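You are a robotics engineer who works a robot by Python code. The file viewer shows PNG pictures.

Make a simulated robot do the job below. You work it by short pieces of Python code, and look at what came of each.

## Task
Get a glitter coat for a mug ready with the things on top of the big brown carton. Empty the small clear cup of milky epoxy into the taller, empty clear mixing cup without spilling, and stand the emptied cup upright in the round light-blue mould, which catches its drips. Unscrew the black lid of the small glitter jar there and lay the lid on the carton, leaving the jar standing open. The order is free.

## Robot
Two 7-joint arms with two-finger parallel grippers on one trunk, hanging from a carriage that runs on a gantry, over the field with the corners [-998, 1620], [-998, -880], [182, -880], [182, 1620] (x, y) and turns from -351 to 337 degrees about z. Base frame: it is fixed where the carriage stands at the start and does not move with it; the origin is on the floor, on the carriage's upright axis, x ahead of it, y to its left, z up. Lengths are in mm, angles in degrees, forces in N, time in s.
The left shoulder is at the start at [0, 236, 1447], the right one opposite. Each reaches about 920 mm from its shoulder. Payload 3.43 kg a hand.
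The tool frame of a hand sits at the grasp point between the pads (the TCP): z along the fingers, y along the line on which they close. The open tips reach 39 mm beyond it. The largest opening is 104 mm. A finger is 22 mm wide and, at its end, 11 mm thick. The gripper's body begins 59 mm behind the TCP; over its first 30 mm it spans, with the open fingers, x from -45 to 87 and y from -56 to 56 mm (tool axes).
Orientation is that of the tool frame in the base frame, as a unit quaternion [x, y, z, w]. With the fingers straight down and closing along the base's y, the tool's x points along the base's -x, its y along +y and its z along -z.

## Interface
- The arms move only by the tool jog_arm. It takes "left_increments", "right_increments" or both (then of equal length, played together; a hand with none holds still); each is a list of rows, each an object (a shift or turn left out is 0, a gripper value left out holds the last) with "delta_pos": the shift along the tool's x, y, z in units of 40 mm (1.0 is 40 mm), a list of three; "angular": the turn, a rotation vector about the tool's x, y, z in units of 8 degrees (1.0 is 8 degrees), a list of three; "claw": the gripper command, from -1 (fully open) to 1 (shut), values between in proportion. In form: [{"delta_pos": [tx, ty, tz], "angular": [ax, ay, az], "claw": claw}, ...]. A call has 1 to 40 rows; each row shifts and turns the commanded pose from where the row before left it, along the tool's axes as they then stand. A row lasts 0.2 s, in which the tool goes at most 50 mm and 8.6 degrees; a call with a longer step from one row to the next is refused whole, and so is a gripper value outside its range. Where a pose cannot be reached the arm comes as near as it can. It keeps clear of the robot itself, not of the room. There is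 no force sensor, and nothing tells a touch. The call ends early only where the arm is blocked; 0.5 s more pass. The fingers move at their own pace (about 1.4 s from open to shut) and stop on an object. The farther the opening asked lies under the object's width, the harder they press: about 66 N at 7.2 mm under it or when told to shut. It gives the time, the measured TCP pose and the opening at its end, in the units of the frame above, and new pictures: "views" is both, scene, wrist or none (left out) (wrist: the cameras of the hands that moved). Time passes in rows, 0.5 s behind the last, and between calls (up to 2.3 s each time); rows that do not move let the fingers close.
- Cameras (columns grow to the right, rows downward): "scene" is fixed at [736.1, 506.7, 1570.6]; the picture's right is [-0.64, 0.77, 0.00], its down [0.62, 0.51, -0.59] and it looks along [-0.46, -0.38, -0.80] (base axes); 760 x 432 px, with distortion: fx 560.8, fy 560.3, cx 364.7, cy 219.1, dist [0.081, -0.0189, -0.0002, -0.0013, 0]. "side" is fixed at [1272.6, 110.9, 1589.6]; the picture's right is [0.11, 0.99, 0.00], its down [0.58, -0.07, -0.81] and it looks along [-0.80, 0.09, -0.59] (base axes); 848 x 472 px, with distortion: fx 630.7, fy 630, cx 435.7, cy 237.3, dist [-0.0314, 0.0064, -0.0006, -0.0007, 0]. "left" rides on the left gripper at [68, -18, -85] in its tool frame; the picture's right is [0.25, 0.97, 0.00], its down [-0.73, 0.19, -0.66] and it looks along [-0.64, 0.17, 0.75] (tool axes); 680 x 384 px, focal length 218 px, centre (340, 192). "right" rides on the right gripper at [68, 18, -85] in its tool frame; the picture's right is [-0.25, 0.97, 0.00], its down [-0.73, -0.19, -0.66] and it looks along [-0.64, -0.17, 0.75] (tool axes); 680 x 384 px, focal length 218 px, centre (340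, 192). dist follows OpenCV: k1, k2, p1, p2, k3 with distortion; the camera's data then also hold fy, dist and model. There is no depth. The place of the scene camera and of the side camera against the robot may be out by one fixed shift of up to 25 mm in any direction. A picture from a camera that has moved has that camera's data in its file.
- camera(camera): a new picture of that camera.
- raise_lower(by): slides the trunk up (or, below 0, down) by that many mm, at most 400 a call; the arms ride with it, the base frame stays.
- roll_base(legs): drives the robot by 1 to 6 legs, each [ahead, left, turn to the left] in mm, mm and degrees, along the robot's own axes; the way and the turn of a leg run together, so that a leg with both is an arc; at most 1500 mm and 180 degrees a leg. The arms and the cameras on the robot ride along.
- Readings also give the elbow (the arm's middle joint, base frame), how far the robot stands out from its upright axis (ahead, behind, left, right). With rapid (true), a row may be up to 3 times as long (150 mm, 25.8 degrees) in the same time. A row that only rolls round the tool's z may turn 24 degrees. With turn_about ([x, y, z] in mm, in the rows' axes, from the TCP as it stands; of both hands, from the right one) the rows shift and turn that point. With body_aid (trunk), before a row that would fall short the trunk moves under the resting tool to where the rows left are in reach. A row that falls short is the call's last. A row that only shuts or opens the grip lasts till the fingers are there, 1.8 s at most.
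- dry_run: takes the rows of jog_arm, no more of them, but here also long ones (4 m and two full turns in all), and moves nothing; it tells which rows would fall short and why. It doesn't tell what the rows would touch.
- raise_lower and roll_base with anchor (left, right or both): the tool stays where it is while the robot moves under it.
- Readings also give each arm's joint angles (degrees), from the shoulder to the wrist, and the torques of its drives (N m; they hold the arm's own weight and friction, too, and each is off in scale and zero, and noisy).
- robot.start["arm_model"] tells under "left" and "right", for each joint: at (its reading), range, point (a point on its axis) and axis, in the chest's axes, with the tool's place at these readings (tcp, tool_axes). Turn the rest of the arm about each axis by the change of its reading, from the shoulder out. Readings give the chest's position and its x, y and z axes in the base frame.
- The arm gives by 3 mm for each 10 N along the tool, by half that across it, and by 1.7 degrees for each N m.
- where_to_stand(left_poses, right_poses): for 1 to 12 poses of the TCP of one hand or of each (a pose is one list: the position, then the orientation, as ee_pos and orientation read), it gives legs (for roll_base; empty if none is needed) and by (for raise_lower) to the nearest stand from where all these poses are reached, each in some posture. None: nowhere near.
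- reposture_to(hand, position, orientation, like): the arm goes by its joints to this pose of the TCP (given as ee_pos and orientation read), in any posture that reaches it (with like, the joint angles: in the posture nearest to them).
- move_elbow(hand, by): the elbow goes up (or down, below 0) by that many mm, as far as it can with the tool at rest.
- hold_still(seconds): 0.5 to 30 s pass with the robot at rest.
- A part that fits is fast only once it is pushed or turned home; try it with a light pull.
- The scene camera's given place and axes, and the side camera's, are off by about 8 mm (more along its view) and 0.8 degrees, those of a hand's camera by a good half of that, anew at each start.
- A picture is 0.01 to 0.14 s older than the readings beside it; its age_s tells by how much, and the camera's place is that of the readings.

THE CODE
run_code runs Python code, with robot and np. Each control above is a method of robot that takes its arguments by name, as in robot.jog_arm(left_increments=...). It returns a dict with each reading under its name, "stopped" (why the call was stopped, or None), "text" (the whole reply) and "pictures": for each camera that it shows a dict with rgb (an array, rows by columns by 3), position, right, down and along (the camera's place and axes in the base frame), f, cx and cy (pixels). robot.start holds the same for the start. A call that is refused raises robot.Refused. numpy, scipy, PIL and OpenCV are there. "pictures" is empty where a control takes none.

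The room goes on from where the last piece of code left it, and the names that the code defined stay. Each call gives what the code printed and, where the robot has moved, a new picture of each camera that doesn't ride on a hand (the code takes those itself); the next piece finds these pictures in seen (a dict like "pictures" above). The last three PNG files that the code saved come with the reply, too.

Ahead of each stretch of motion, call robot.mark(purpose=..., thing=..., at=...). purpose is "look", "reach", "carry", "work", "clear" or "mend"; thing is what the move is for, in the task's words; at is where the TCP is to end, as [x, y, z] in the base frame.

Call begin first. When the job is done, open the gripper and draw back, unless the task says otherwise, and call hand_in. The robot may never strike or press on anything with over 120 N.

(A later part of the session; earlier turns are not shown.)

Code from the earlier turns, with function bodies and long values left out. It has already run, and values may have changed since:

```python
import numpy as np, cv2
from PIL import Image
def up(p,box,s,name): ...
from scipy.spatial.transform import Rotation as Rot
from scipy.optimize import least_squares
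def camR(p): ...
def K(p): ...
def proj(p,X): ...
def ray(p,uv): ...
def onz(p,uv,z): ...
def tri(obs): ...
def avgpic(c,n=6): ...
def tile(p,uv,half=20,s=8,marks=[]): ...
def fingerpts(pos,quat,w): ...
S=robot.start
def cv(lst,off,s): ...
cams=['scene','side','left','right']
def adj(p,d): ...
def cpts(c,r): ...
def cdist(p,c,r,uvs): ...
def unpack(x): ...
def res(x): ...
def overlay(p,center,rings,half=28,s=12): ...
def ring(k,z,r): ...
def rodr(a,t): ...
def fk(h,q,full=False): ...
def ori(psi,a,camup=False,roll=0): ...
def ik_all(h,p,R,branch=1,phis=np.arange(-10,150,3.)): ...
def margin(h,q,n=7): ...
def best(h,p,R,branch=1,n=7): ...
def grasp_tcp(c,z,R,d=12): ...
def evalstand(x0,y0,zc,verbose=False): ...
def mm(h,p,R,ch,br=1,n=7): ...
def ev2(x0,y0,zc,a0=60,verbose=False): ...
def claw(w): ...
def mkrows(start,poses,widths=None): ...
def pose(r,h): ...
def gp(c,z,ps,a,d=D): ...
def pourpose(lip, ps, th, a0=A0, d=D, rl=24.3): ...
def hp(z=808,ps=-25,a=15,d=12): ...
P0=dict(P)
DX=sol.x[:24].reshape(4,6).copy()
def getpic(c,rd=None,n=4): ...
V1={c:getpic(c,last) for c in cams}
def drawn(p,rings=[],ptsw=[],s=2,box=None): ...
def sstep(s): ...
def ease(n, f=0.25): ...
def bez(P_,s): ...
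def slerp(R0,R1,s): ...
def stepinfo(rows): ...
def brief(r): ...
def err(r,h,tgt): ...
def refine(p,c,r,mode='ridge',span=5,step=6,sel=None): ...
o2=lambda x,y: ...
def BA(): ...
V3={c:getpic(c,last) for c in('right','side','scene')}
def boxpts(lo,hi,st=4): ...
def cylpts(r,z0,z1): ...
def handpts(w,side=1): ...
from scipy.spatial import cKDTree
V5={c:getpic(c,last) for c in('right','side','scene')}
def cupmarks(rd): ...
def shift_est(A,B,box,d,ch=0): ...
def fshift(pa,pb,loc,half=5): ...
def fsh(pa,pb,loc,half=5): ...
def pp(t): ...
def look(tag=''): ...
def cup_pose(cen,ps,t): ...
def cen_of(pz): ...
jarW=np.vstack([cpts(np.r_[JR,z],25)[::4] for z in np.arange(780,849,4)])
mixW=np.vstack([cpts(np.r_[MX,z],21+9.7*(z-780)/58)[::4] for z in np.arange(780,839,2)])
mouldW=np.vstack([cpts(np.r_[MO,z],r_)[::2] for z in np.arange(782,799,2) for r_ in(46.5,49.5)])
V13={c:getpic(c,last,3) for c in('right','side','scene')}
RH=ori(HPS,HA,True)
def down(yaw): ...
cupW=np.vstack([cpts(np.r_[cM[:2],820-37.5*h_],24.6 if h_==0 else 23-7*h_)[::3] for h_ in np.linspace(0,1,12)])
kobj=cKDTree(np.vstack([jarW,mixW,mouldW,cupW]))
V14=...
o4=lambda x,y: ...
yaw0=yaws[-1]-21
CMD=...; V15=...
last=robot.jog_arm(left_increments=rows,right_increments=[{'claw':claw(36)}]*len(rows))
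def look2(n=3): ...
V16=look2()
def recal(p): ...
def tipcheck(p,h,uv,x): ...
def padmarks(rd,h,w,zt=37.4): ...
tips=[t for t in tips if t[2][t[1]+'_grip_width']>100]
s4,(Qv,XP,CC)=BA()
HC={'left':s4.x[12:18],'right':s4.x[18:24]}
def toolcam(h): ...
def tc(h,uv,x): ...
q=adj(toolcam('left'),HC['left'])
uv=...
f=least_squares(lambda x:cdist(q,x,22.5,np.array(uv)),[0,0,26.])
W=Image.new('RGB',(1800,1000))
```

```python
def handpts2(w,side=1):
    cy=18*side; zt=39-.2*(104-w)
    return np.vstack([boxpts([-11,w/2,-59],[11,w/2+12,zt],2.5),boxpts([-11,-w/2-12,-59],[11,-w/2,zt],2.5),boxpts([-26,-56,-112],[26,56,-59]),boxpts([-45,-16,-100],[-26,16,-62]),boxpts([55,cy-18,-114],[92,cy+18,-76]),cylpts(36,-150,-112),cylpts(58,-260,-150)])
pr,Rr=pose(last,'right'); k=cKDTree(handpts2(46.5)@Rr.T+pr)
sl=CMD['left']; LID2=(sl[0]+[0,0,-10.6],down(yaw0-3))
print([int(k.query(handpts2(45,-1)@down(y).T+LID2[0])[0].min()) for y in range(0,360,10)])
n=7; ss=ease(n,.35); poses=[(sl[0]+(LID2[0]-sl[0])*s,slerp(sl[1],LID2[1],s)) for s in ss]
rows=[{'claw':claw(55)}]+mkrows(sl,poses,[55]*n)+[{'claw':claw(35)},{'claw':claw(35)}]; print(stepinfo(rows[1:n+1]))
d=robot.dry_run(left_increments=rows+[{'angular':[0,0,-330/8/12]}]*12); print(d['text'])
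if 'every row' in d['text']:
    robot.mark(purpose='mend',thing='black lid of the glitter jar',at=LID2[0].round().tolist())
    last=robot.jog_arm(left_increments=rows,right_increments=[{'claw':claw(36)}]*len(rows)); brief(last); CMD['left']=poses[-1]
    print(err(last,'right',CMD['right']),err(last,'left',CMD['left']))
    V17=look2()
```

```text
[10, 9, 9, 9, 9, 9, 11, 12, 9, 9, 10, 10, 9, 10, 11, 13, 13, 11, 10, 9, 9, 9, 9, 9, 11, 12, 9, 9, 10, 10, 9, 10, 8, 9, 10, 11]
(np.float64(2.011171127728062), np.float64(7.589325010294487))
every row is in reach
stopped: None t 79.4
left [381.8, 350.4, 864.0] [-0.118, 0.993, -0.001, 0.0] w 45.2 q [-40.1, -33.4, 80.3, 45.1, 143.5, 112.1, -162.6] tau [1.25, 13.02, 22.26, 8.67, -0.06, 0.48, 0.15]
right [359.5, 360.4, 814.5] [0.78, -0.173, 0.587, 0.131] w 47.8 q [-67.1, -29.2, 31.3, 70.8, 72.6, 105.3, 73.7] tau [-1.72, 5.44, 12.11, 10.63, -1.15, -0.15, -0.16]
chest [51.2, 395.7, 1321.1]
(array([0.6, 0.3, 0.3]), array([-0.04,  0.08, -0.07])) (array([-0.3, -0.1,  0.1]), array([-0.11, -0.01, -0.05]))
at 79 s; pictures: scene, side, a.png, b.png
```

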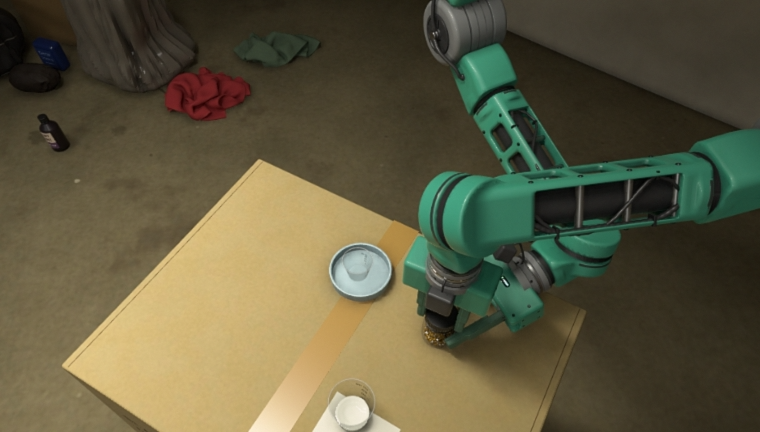

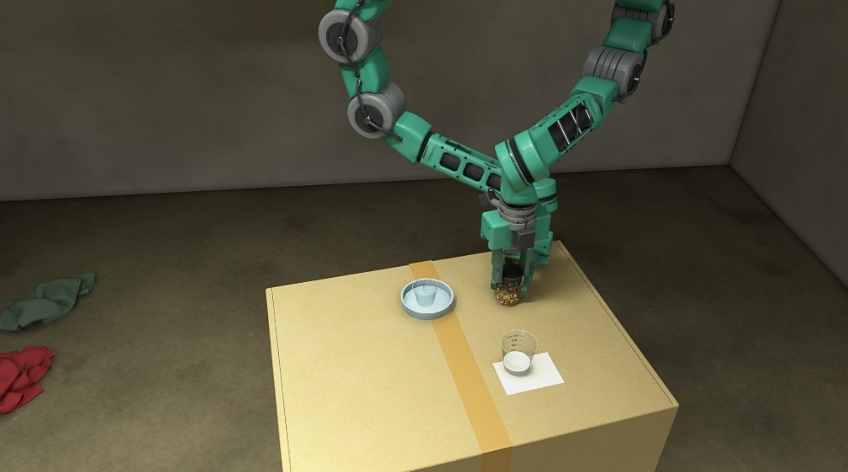

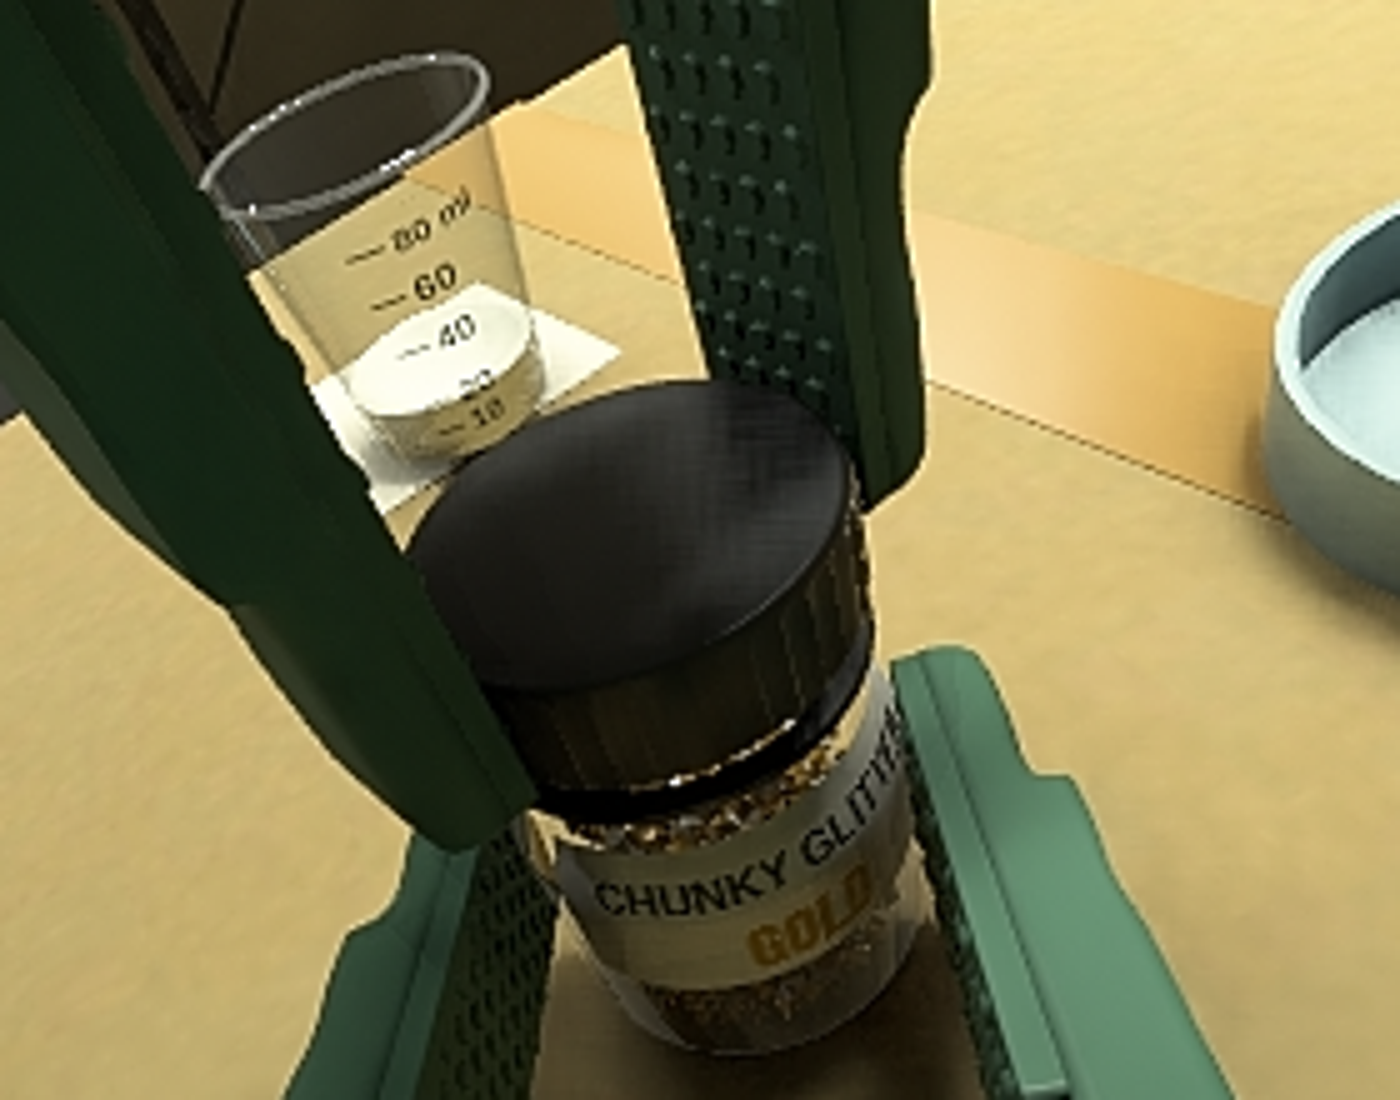

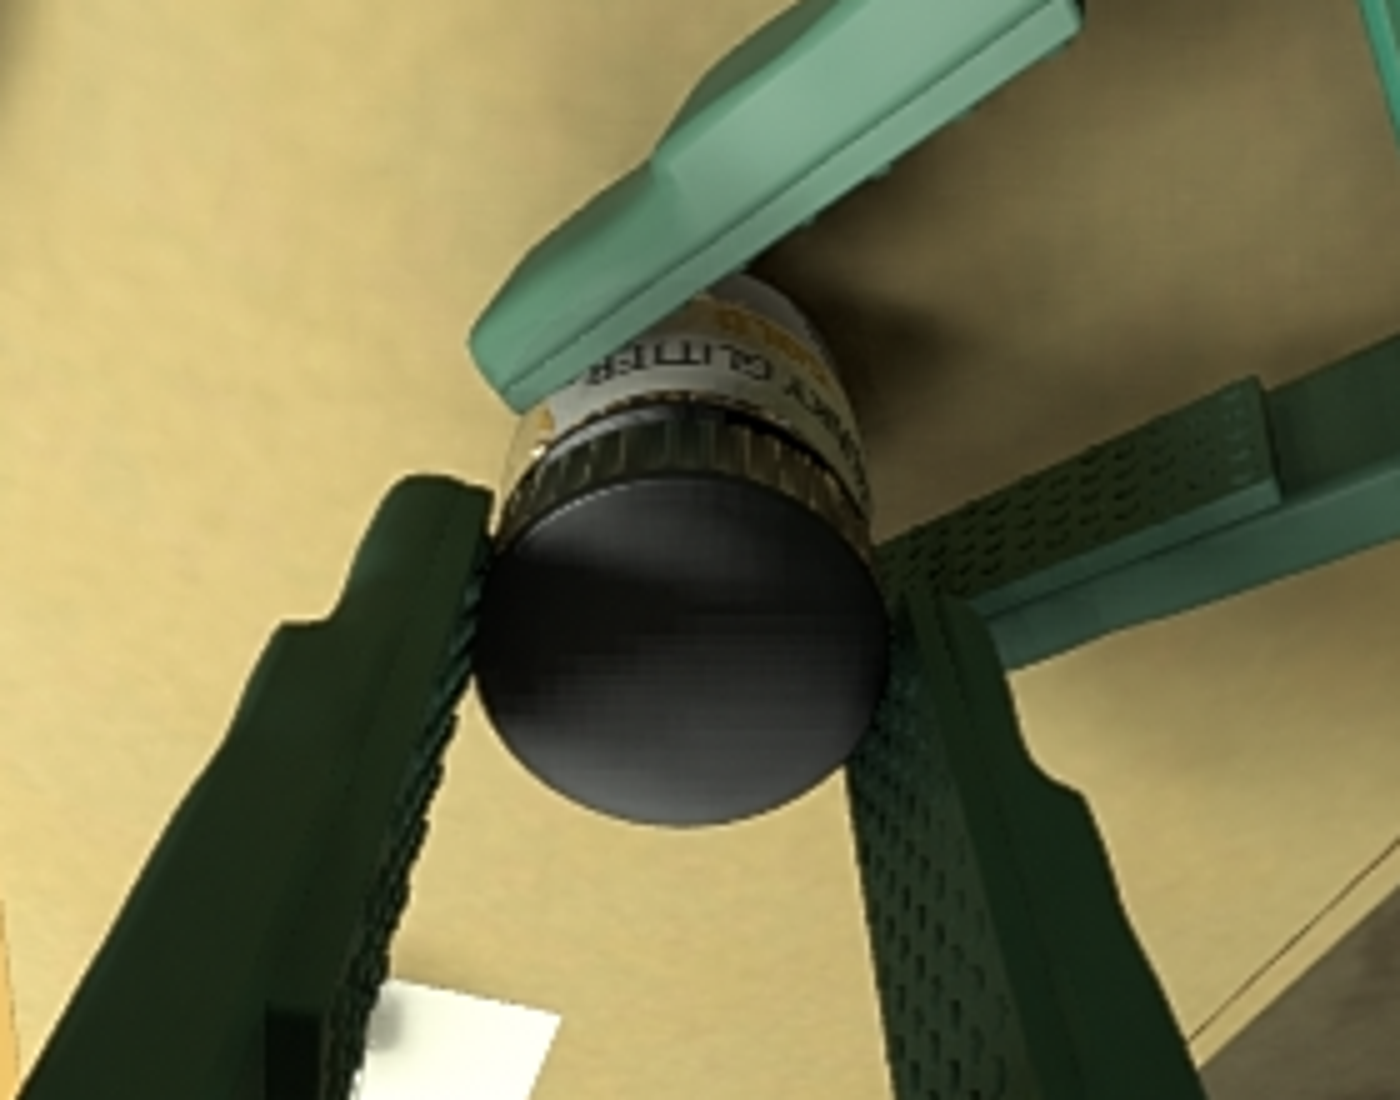

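```python
sl=CMD['left']; y1=yaw0-3; dys=np.r_[4,7.5,[8.5]*36,7,3.5]; cs=np.cumsum(dys); print(cs[-1])
poses=[(sl[0]+[0,0,3.0*c/360],down(y1+c)) for c in cs]
rows=mkrows(sl,poses,[35]*40); rr=[{'claw':claw(36)}]*40
d=robot.dry_run(left_increments=rows); print(d['text'])
if 'every row' in d['text']:
    robot.mark(purpose='work',thing='black lid of the glitter jar',at=poses[-1][0].round().tolist())
    last=robot.jog_arm(left_increments=rows,right_increments=rr); brief(last); CMD['left']=poses[-1]; y2=y1+cs[-1]
    print(err(last,'right',CMD['right']),err(last,'left',CMD['left']))
    V18=look2()
```

```text
328.0
every row is in reach
stopped: None t 87.9
left [381.9, 350.3, 868.3] [0.159, 0.987, -0.001, 0.002] w 45.2 q [-40.1, -15.7, 40.0, 78.4, 134.1, 128.5, 156.1] tau [1.28, 14.24, 18.9, 9.52, 0.23, 0.33, 0.19]
right [359.6, 360.1, 814.4] [0.78, -0.174, 0.587, 0.131] w 47.8 q [-67.0, -28.9, 30.9, 70.3, 72.7, 105.1, 74.3] tau [-2.95, 5.5, 11.57, 10.14, -1.41, -0.45, -0.09]
chest [52.1, 395.5, 1324.5]
(array([0.7, 0. , 0.2]), array([ 0.03,  0.07, -0.15])) (array([-0.2, -0.2,  1.7]), array([-0.15, -0.21,  0.1 ]))
at 88 s; pictures: scene, side, a.png, b.png
```

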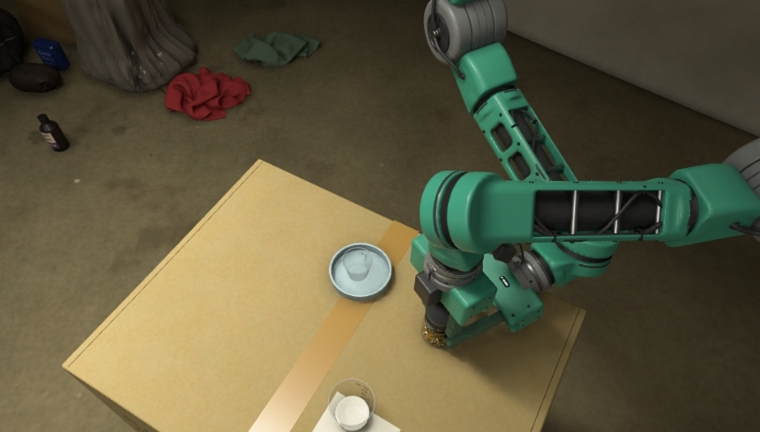

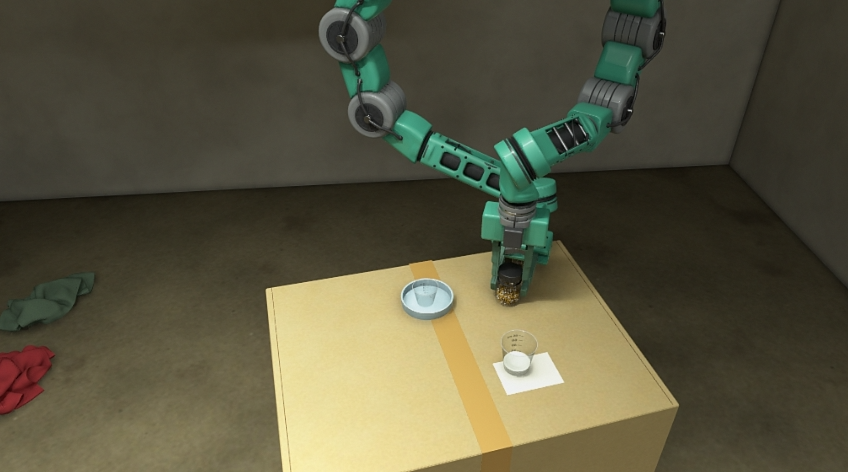

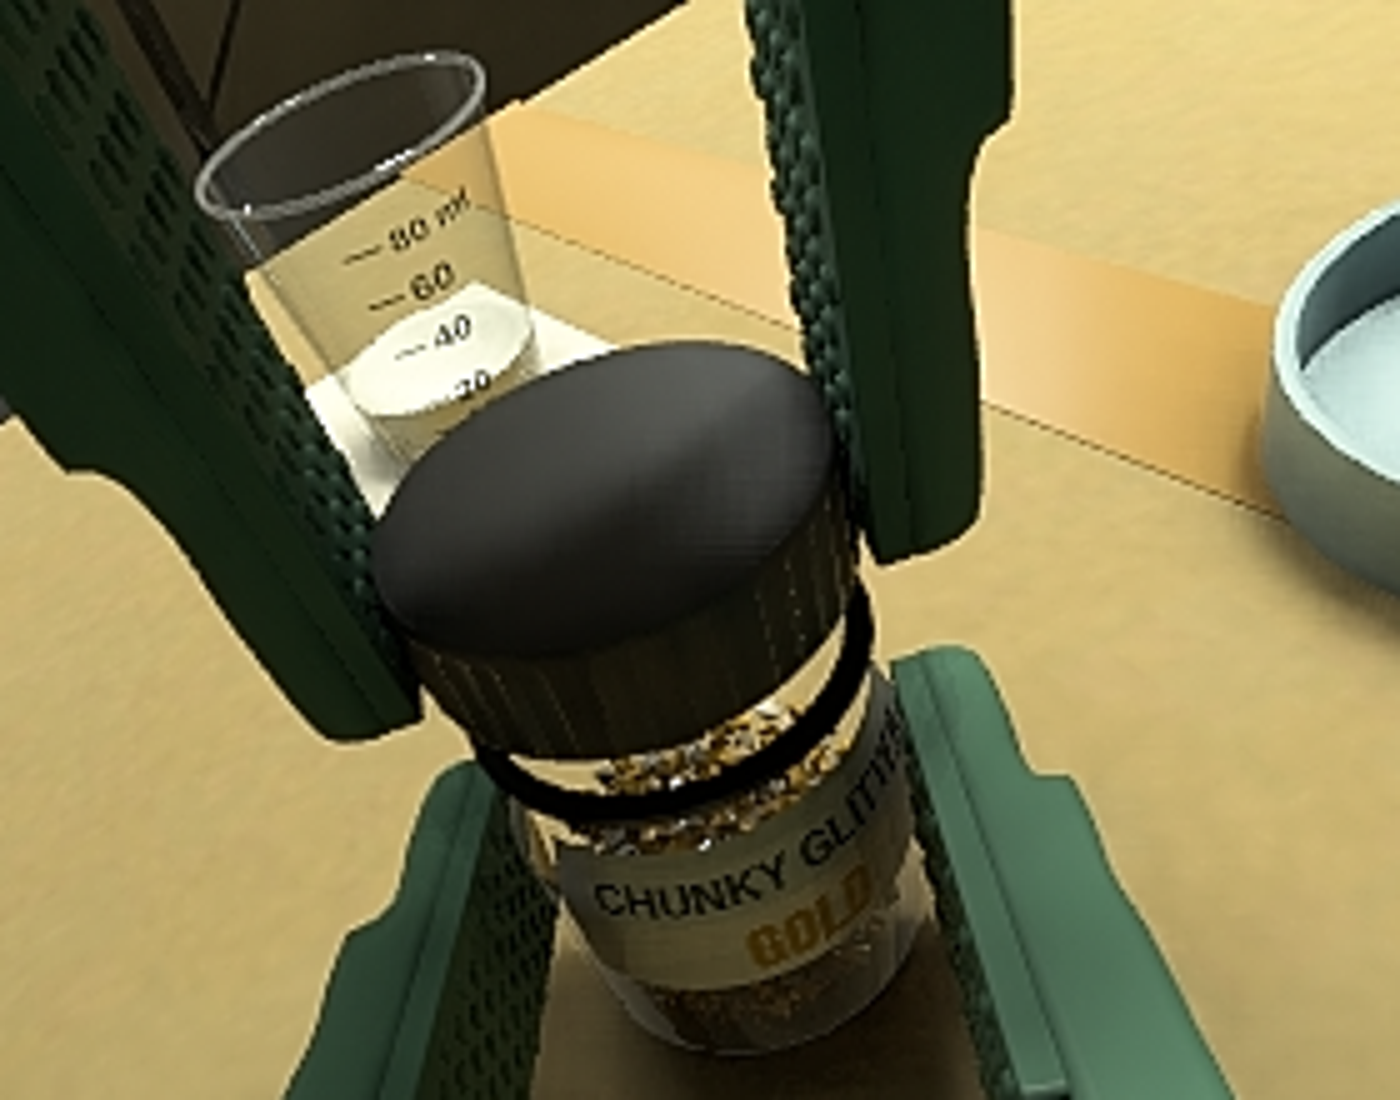

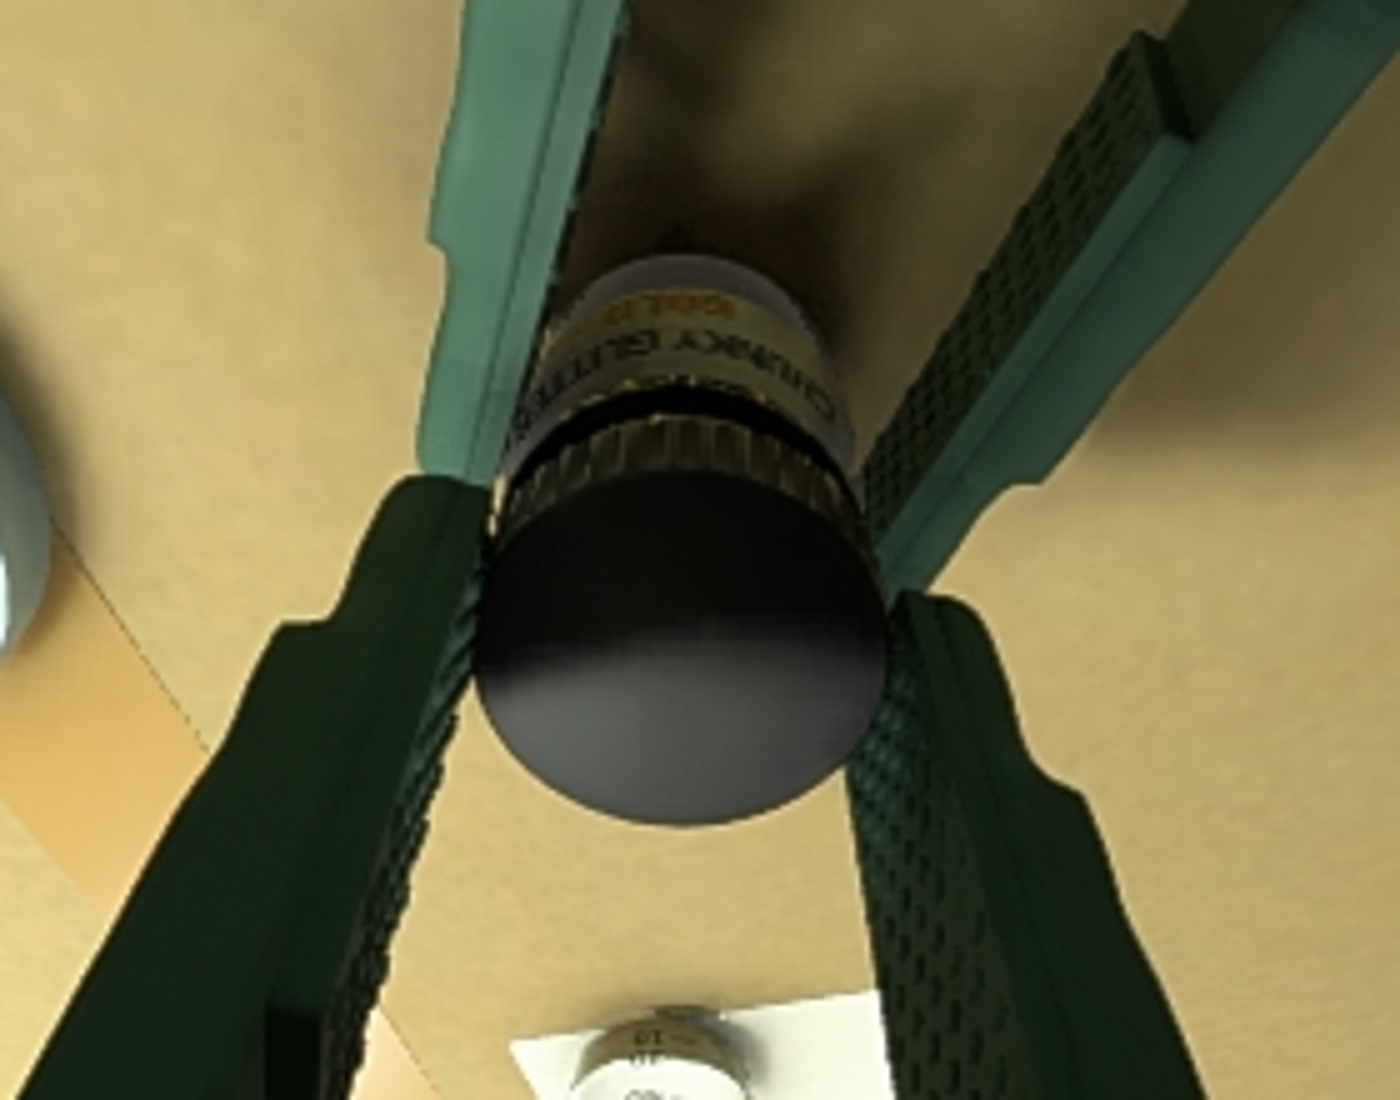

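```python
sl=CMD['left']; ss=ease(4,.5); poses=[(sl[0]+[0,0,7*s],down(y2+10*s)) for s in ss]
last=robot.jog_arm(left_increments=mkrows(sl,poses,[35]*4),right_increments=[{'claw':claw(36)}]*4); brief(last); CMD['left']=poses[-1]; y2+=10
print(err(last,'right',CMD['right']),err(last,'left',CMD['left']))
V19=look2()
```

```text
stopped: None t 88.9
left [382.1, 350.3, 876.1] [0.073, 0.997, -0.003, 0.001] w 45.2 q [-40.0, -15.4, 39.6, 79.7, 132.9, 130.3, 164.8] tau [0.77, 13.75, 19.72, 8.05, 0.07, 0.44, 0.11]
right [359.7, 360.0, 814.4] [0.78, -0.173, 0.588, 0.13] w 47.8 q [-67.0, -28.9, 30.9, 70.3, 72.7, 105.1, 74.3] tau [-2.41, 6.04, 12.29, 10.43, -1.39, -0.53, -0.15]
chest [52.2, 395.5, 1324.5]
(array([ 0.8, -0.1,  0.2]), array([ 0.03, -0.03,  0.02])) (array([ 0. , -0.2,  2.5]), array([-0.35, -0.09,  0.02]))
at 89 s; pictures: scene, side, a.png, b.png
```

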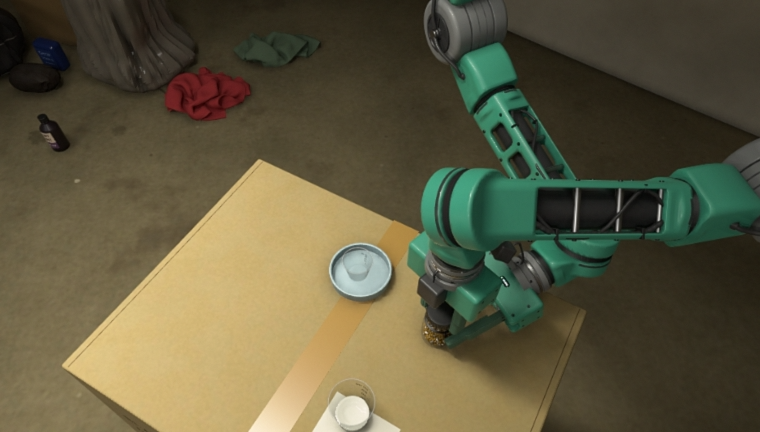

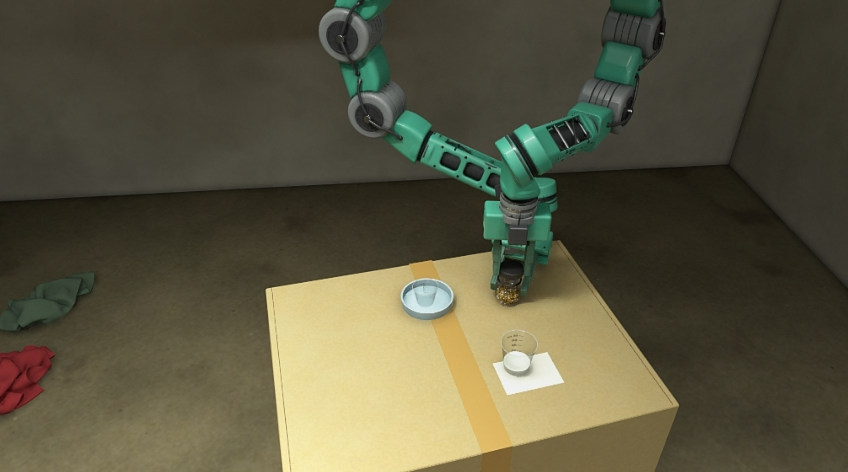

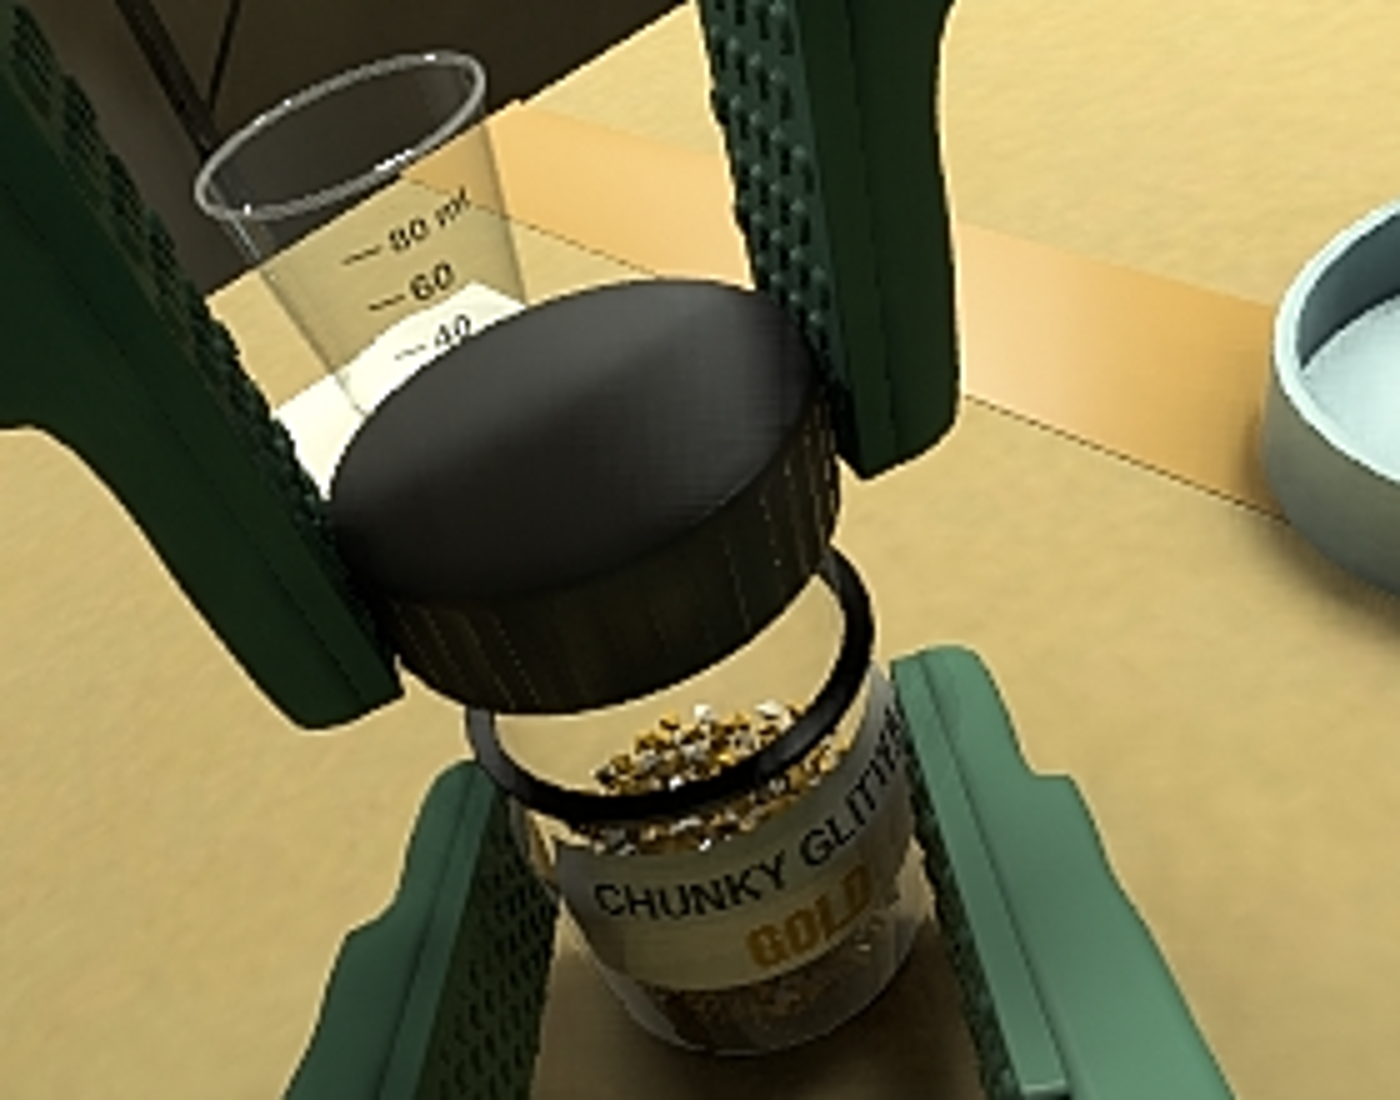

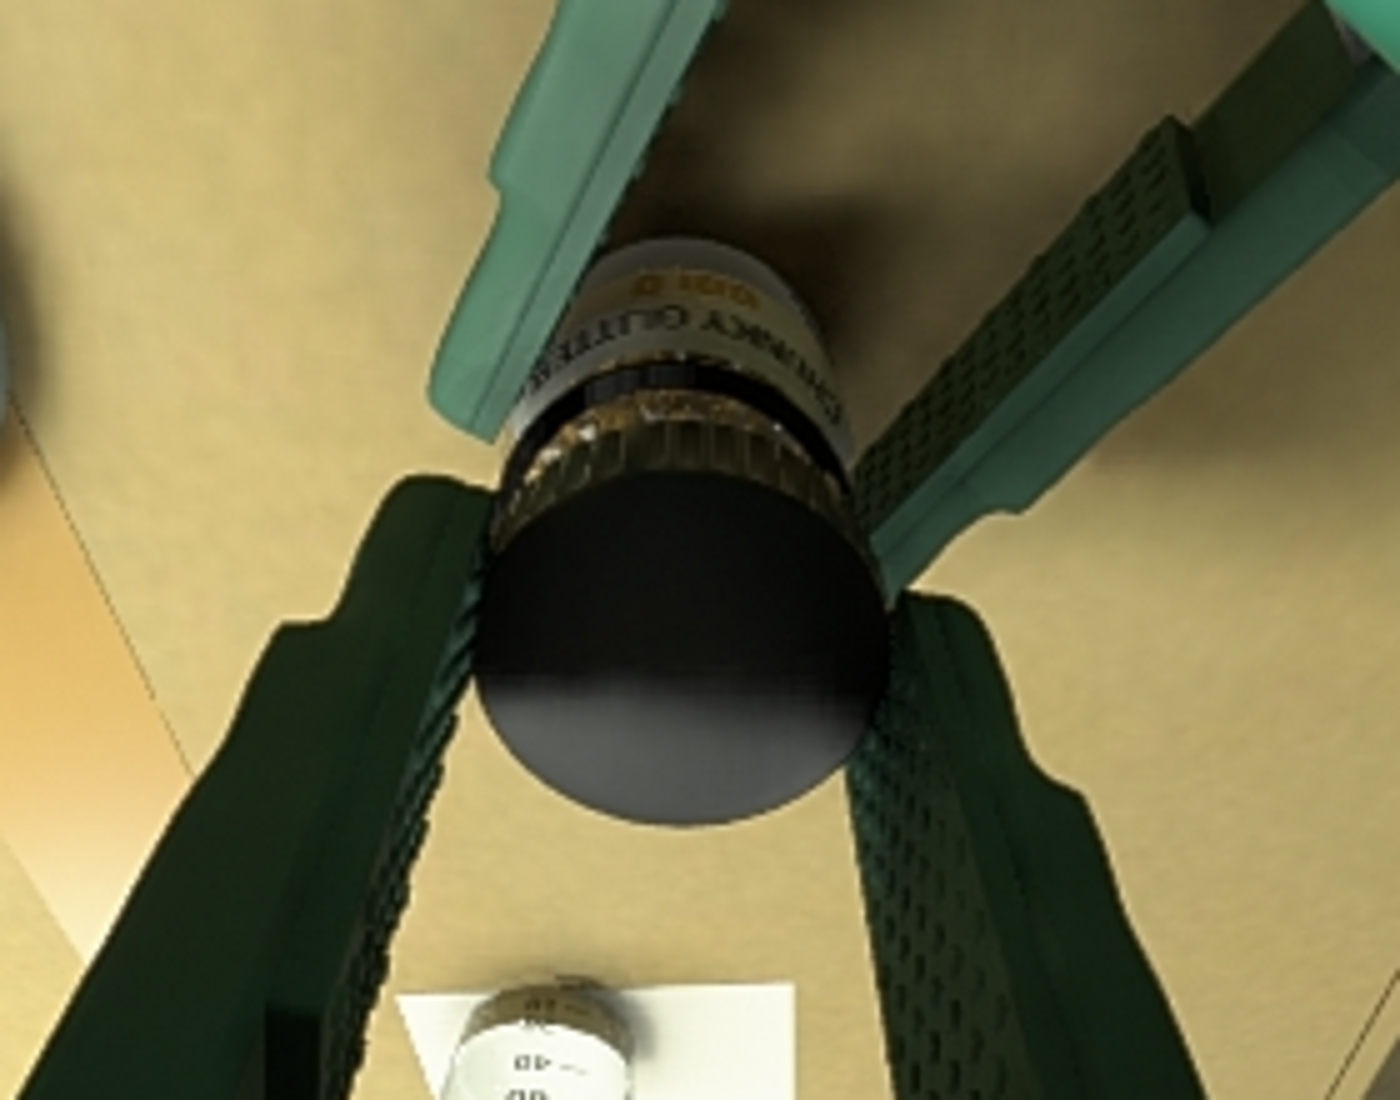

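```python
sl=CMD['left']; LP=np.array([452,445,808.6])
n=14; ss=ease(n,.45)
poses=[(bez([sl[0],sl[0]+[0,0,45],sl[0]+[30,40,30],LP+[0,0,95],LP+[0,0,40],LP],s),sl[1]) for s in ss]
pr,Rr=pose(last,'right'); kR=cKDTree(handpts2(46.5)@Rr.T+pr)
lidT=np.vstack([cpts([0,0,z],22.8)[::5] for z in(16,22,29)])
for p,R in poses:
    A=np.vstack([handpts2(45,-1),lidT])@R.T+p+[0,0,1.5]; print(p.round(),'R %.0f jar %.0f mix %.0f'%(kR.query(A)[0].min(),cKDTree(A).query(jarW[jarW[:,2]<847])[0].min(),cKDTree(A).query(mixW)[0].min()))
rows=mkrows(sl,poses,[35]*n); print(stepinfo(rows))
d=robot.dry_run(left_increments=rows); print(d['text'])
if 'every row' in d['text']:
    robot.mark(purpose='carry',thing='black lid onto the carton',at=LP.round().tolist())
    last=robot.jog_arm(left_increments=rows,right_increments=[{'claw':claw(36)}]*n); brief(last); CMD['left']=poses[-1]
    print(err(last,'right',CMD['right']),err(last,'left',CMD['left']))
    V20={c:getpic(c,last,3) for c in cams}
    drawn(V20['right'],[],[],3,(0,0,500,280)).save('a.png'); drawn(V20['left'],[],[],5,(200,30,480,250)).save('b.png')
```

```text
[382. 351. 877.] R 25 jar 5 mix 117
[383. 352. 884.] R 32 jar 12 mix 118
[386. 355. 892.] R 40 jar 21 mix 117
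[392. 364. 899.] R 46 jar 28 mix 114
[402. 377. 902.] R 49 jar 31 mix 109
[414. 393. 900.] R 50 jar 29 mix 104
[426. 410. 893.] R 50 jar 28 mix 99
[437. 425. 882.] R 46 jar 35 mix 94
[445. 436. 867.] R 43 jar 46 mix 91
[450. 442. 849.] R 44 jar 54 mix 91
[451. 444. 832.] R 47 jar 57 mix 87
[452. 445. 819.] R 45 jar 48 mix 80
[452. 445. 811.] R 38 jar 42 mix 76
[452. 445. 809.] R 36 jar 40 mix 75
(np.float64(22.073212316717004), np.float64(0.0))
every row is in reach
stopped: None t 92.2
left [452.8, 444.1, 810.5] [0.074, 0.997, -0.003, 0.001] w 45.2 q [-24.7, -10.9, 32.0, 74.1, 141.2, 116.6, 157.6] tau [1.29, 15.02, 19.1, 8.55, 0.19, 0.4, 0.18]
right [359.7, 360.0, 814.4] [0.78, -0.174, 0.587, 0.131] w 47.8 q [-67.0, -28.8, 30.9, 70.3, 72.7, 105.1, 74.3] tau [-2.76, 6.13, 12.34, 10.38, -1.49, -0.52, -0.14]
chest [52.2, 395.5, 1324.5]
(array([ 0.8, -0.1,  0.2]), array([ 0.03,  0.07, -0.15])) (array([ 0.8, -0.9,  1.9]), array([-0.35, -0.09, -0.09]))
at 92 s; pictures: scene, side, a.png, b.png
```

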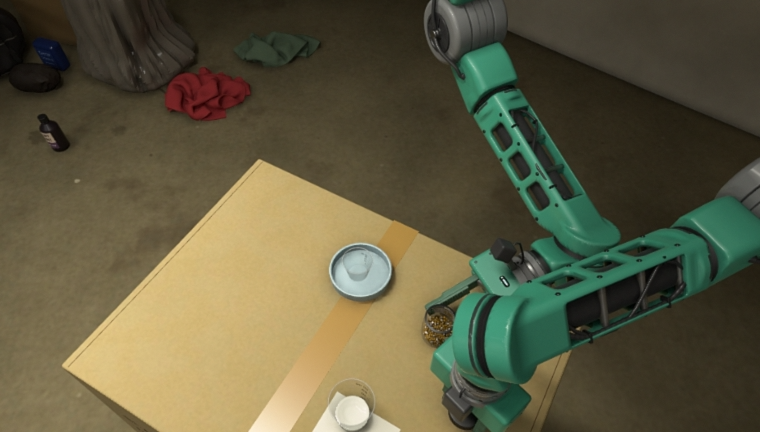

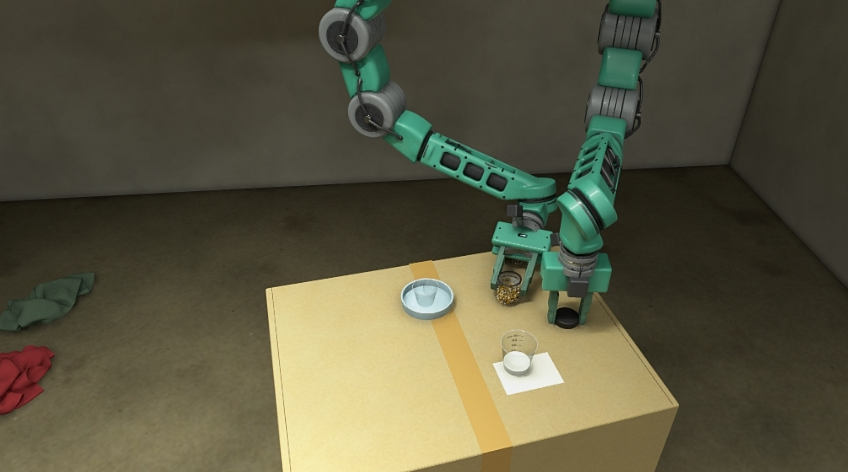

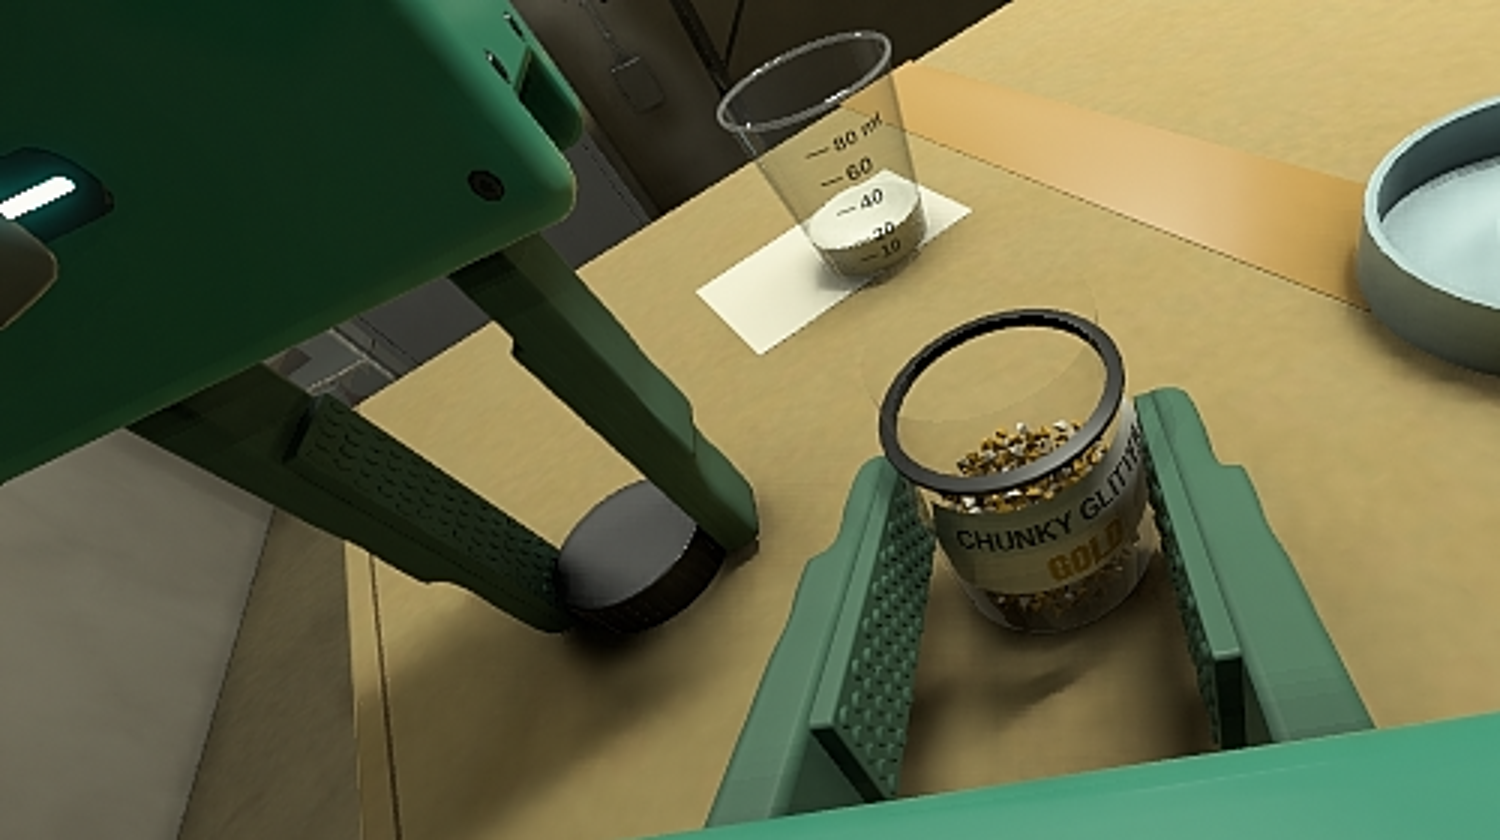

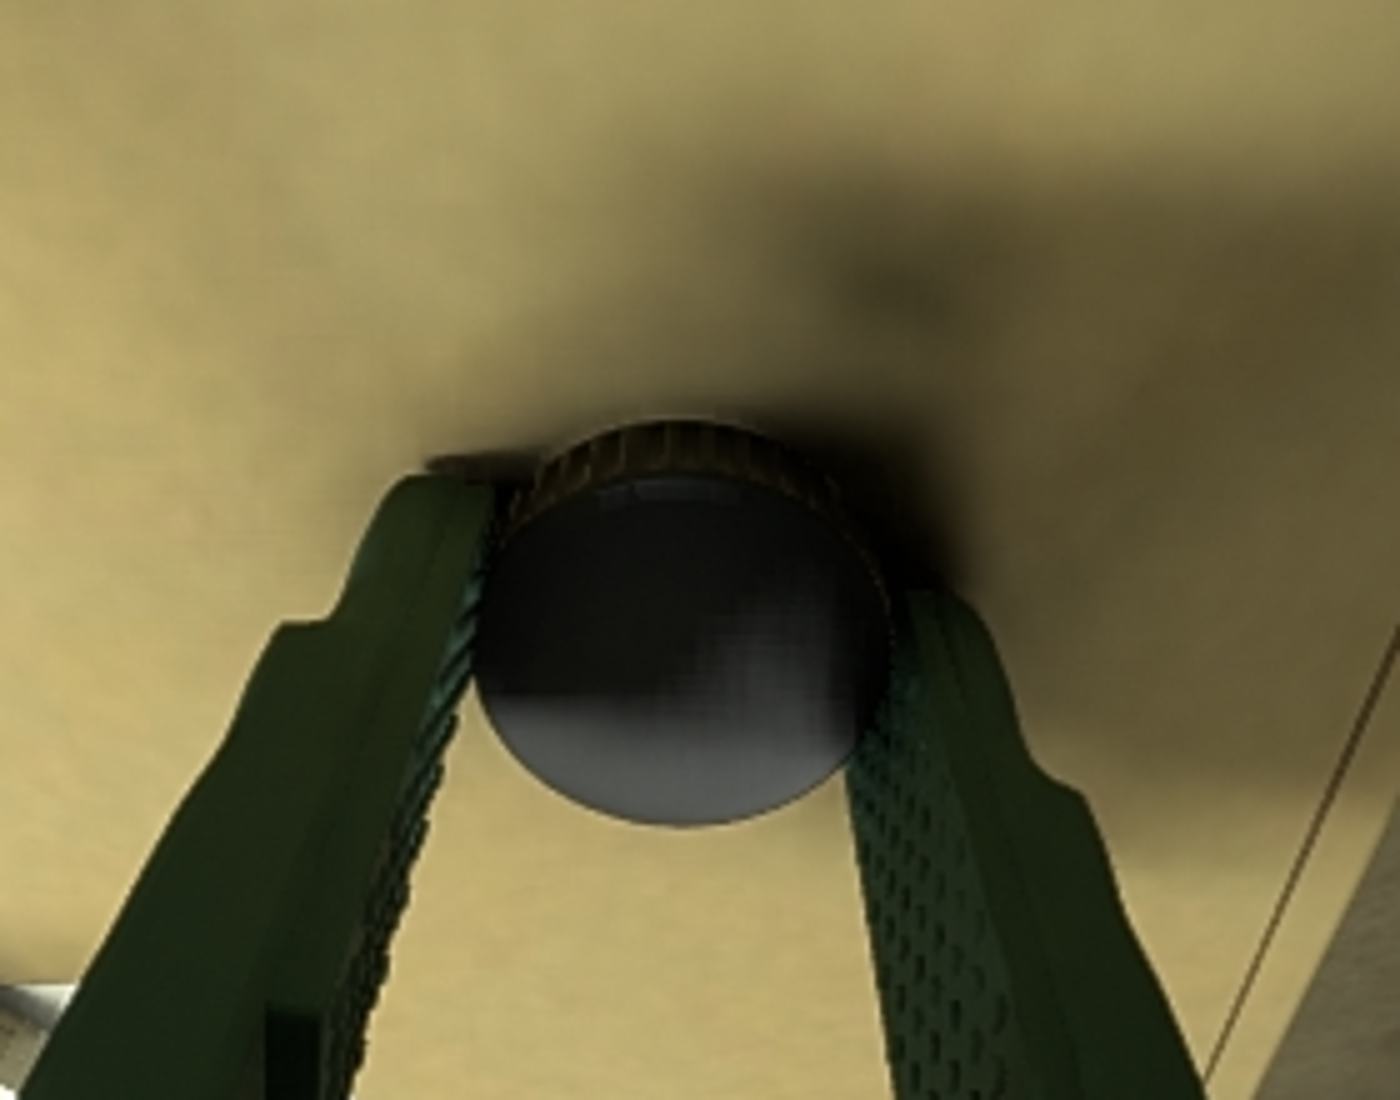

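```python
sl=CMD['left']; sr=CMD['right']; n=10; ss=ease(n,.45)
EL=sl[0]+[5,35,140]; ER=sr[0]-RH[:,2]*80+[0,0,35]
posesL=[(bez([sl[0],sl[0]+[0,0,70],EL],s),sl[1]) for s in ss]
posesR=[(bez([sr[0],sr[0]-RH[:,2]*60,ER],s),RH) for s in ss]
wl=[54]*3+[104]*7; wr=[62]*4+[104]*6
rowsL=[{'claw':claw(54)}]*2+mkrows(sl,posesL,wl); rowsR=[{'claw':claw(62)}]*2+mkrows(sr,posesR,wr); print(stepinfo(rowsL[2:]),stepinfo(rowsR[2:]))
for a,b,w1,w2 in zip(posesL,posesR,wl,wr):
    HL=handpts2(w1,-1)@a[1].T+a[0]; HR=handpts2(w2)@b[1].T+b[0]
    print('L-R %.0f R-jar %.0f R-mould %.0f L-obj %.0f'%(cKDTree(HL).query(HR)[0].min(),cKDTree(HR).query(jarW)[0].min(),cKDTree(HR).query(np.vstack([mouldW,cupW]))[0].min(),kobj.query(HL)[0].min()))
d=robot.dry_run(left_increments=rowsL,right_increments=rowsR); print(d['text'])
if 'every row' in d['text']:
    robot.mark(purpose='clear',thing='black lid and glitter jar',at=EL.round().tolist())
    last=robot.jog_arm(left_increments=rowsL,right_increments=rowsR); brief(last); CMD={'left':posesL[-1],'right':posesR[-1]}
    V21={c:getpic(c,last,6) for c in cams}
    drawn(V21['right'],[],[],3,(100,0,680,280)).save('a.png'); drawn(V21['left'],[],[],3,(0,0,520,280)).save('b.png'); drawn(V21['side'],[],[],5,(350,240,620,410)).save('c.png')
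```

```text
(np.float64(21.56670016175076), np.float64(0.0)) (np.float64(14.559756950168726), np.float64(0.0))
L-R 38 R-jar 5 R-mould 64 L-obj 39
L-R 43 R-jar 6 R-mould 68 L-obj 46
L-R 52 R-jar 9 R-mould 76 L-obj 55
L-R 60 R-jar 17 R-mould 86 L-obj 38
L-R 58 R-jar 36 R-mould 76 L-obj 41
L-R 70 R-jar 42 R-mould 86 L-obj 48
L-R 80 R-jar 48 R-mould 96 L-obj 61
L-R 87 R-jar 54 R-mould 104 L-obj 74
L-R 92 R-jar 57 R-mould 109 L-obj 84
L-R 93 R-jar 59 R-mould 111 L-obj 88
every row is in reach
stopped: None t 95.4
left [457.4, 479.4, 952.0] [0.074, 0.997, -0.001, 0.002] w 103.9 q [-20.2, -18.5, 51.6, 79.4, 120.8, 147.0, 132.7] tau [0.18, 15.05, 19.53, 7.78, 0.05, 0.32, 0.15]
right [291.1, 391.4, 871.8] [0.78, -0.177, 0.586, 0.132] w 103.9 q [-80.7, -33.5, 37.9, 75.9, 63.4, 127.7, 58.5] tau [-2.22, 5.04, 12.84, 10.95, -1.55, -0.69, -0.16]
chest [52.1, 395.5, 1324.5]
at 95 s; pictures: scene, side, a.png, b.png, c.png
```

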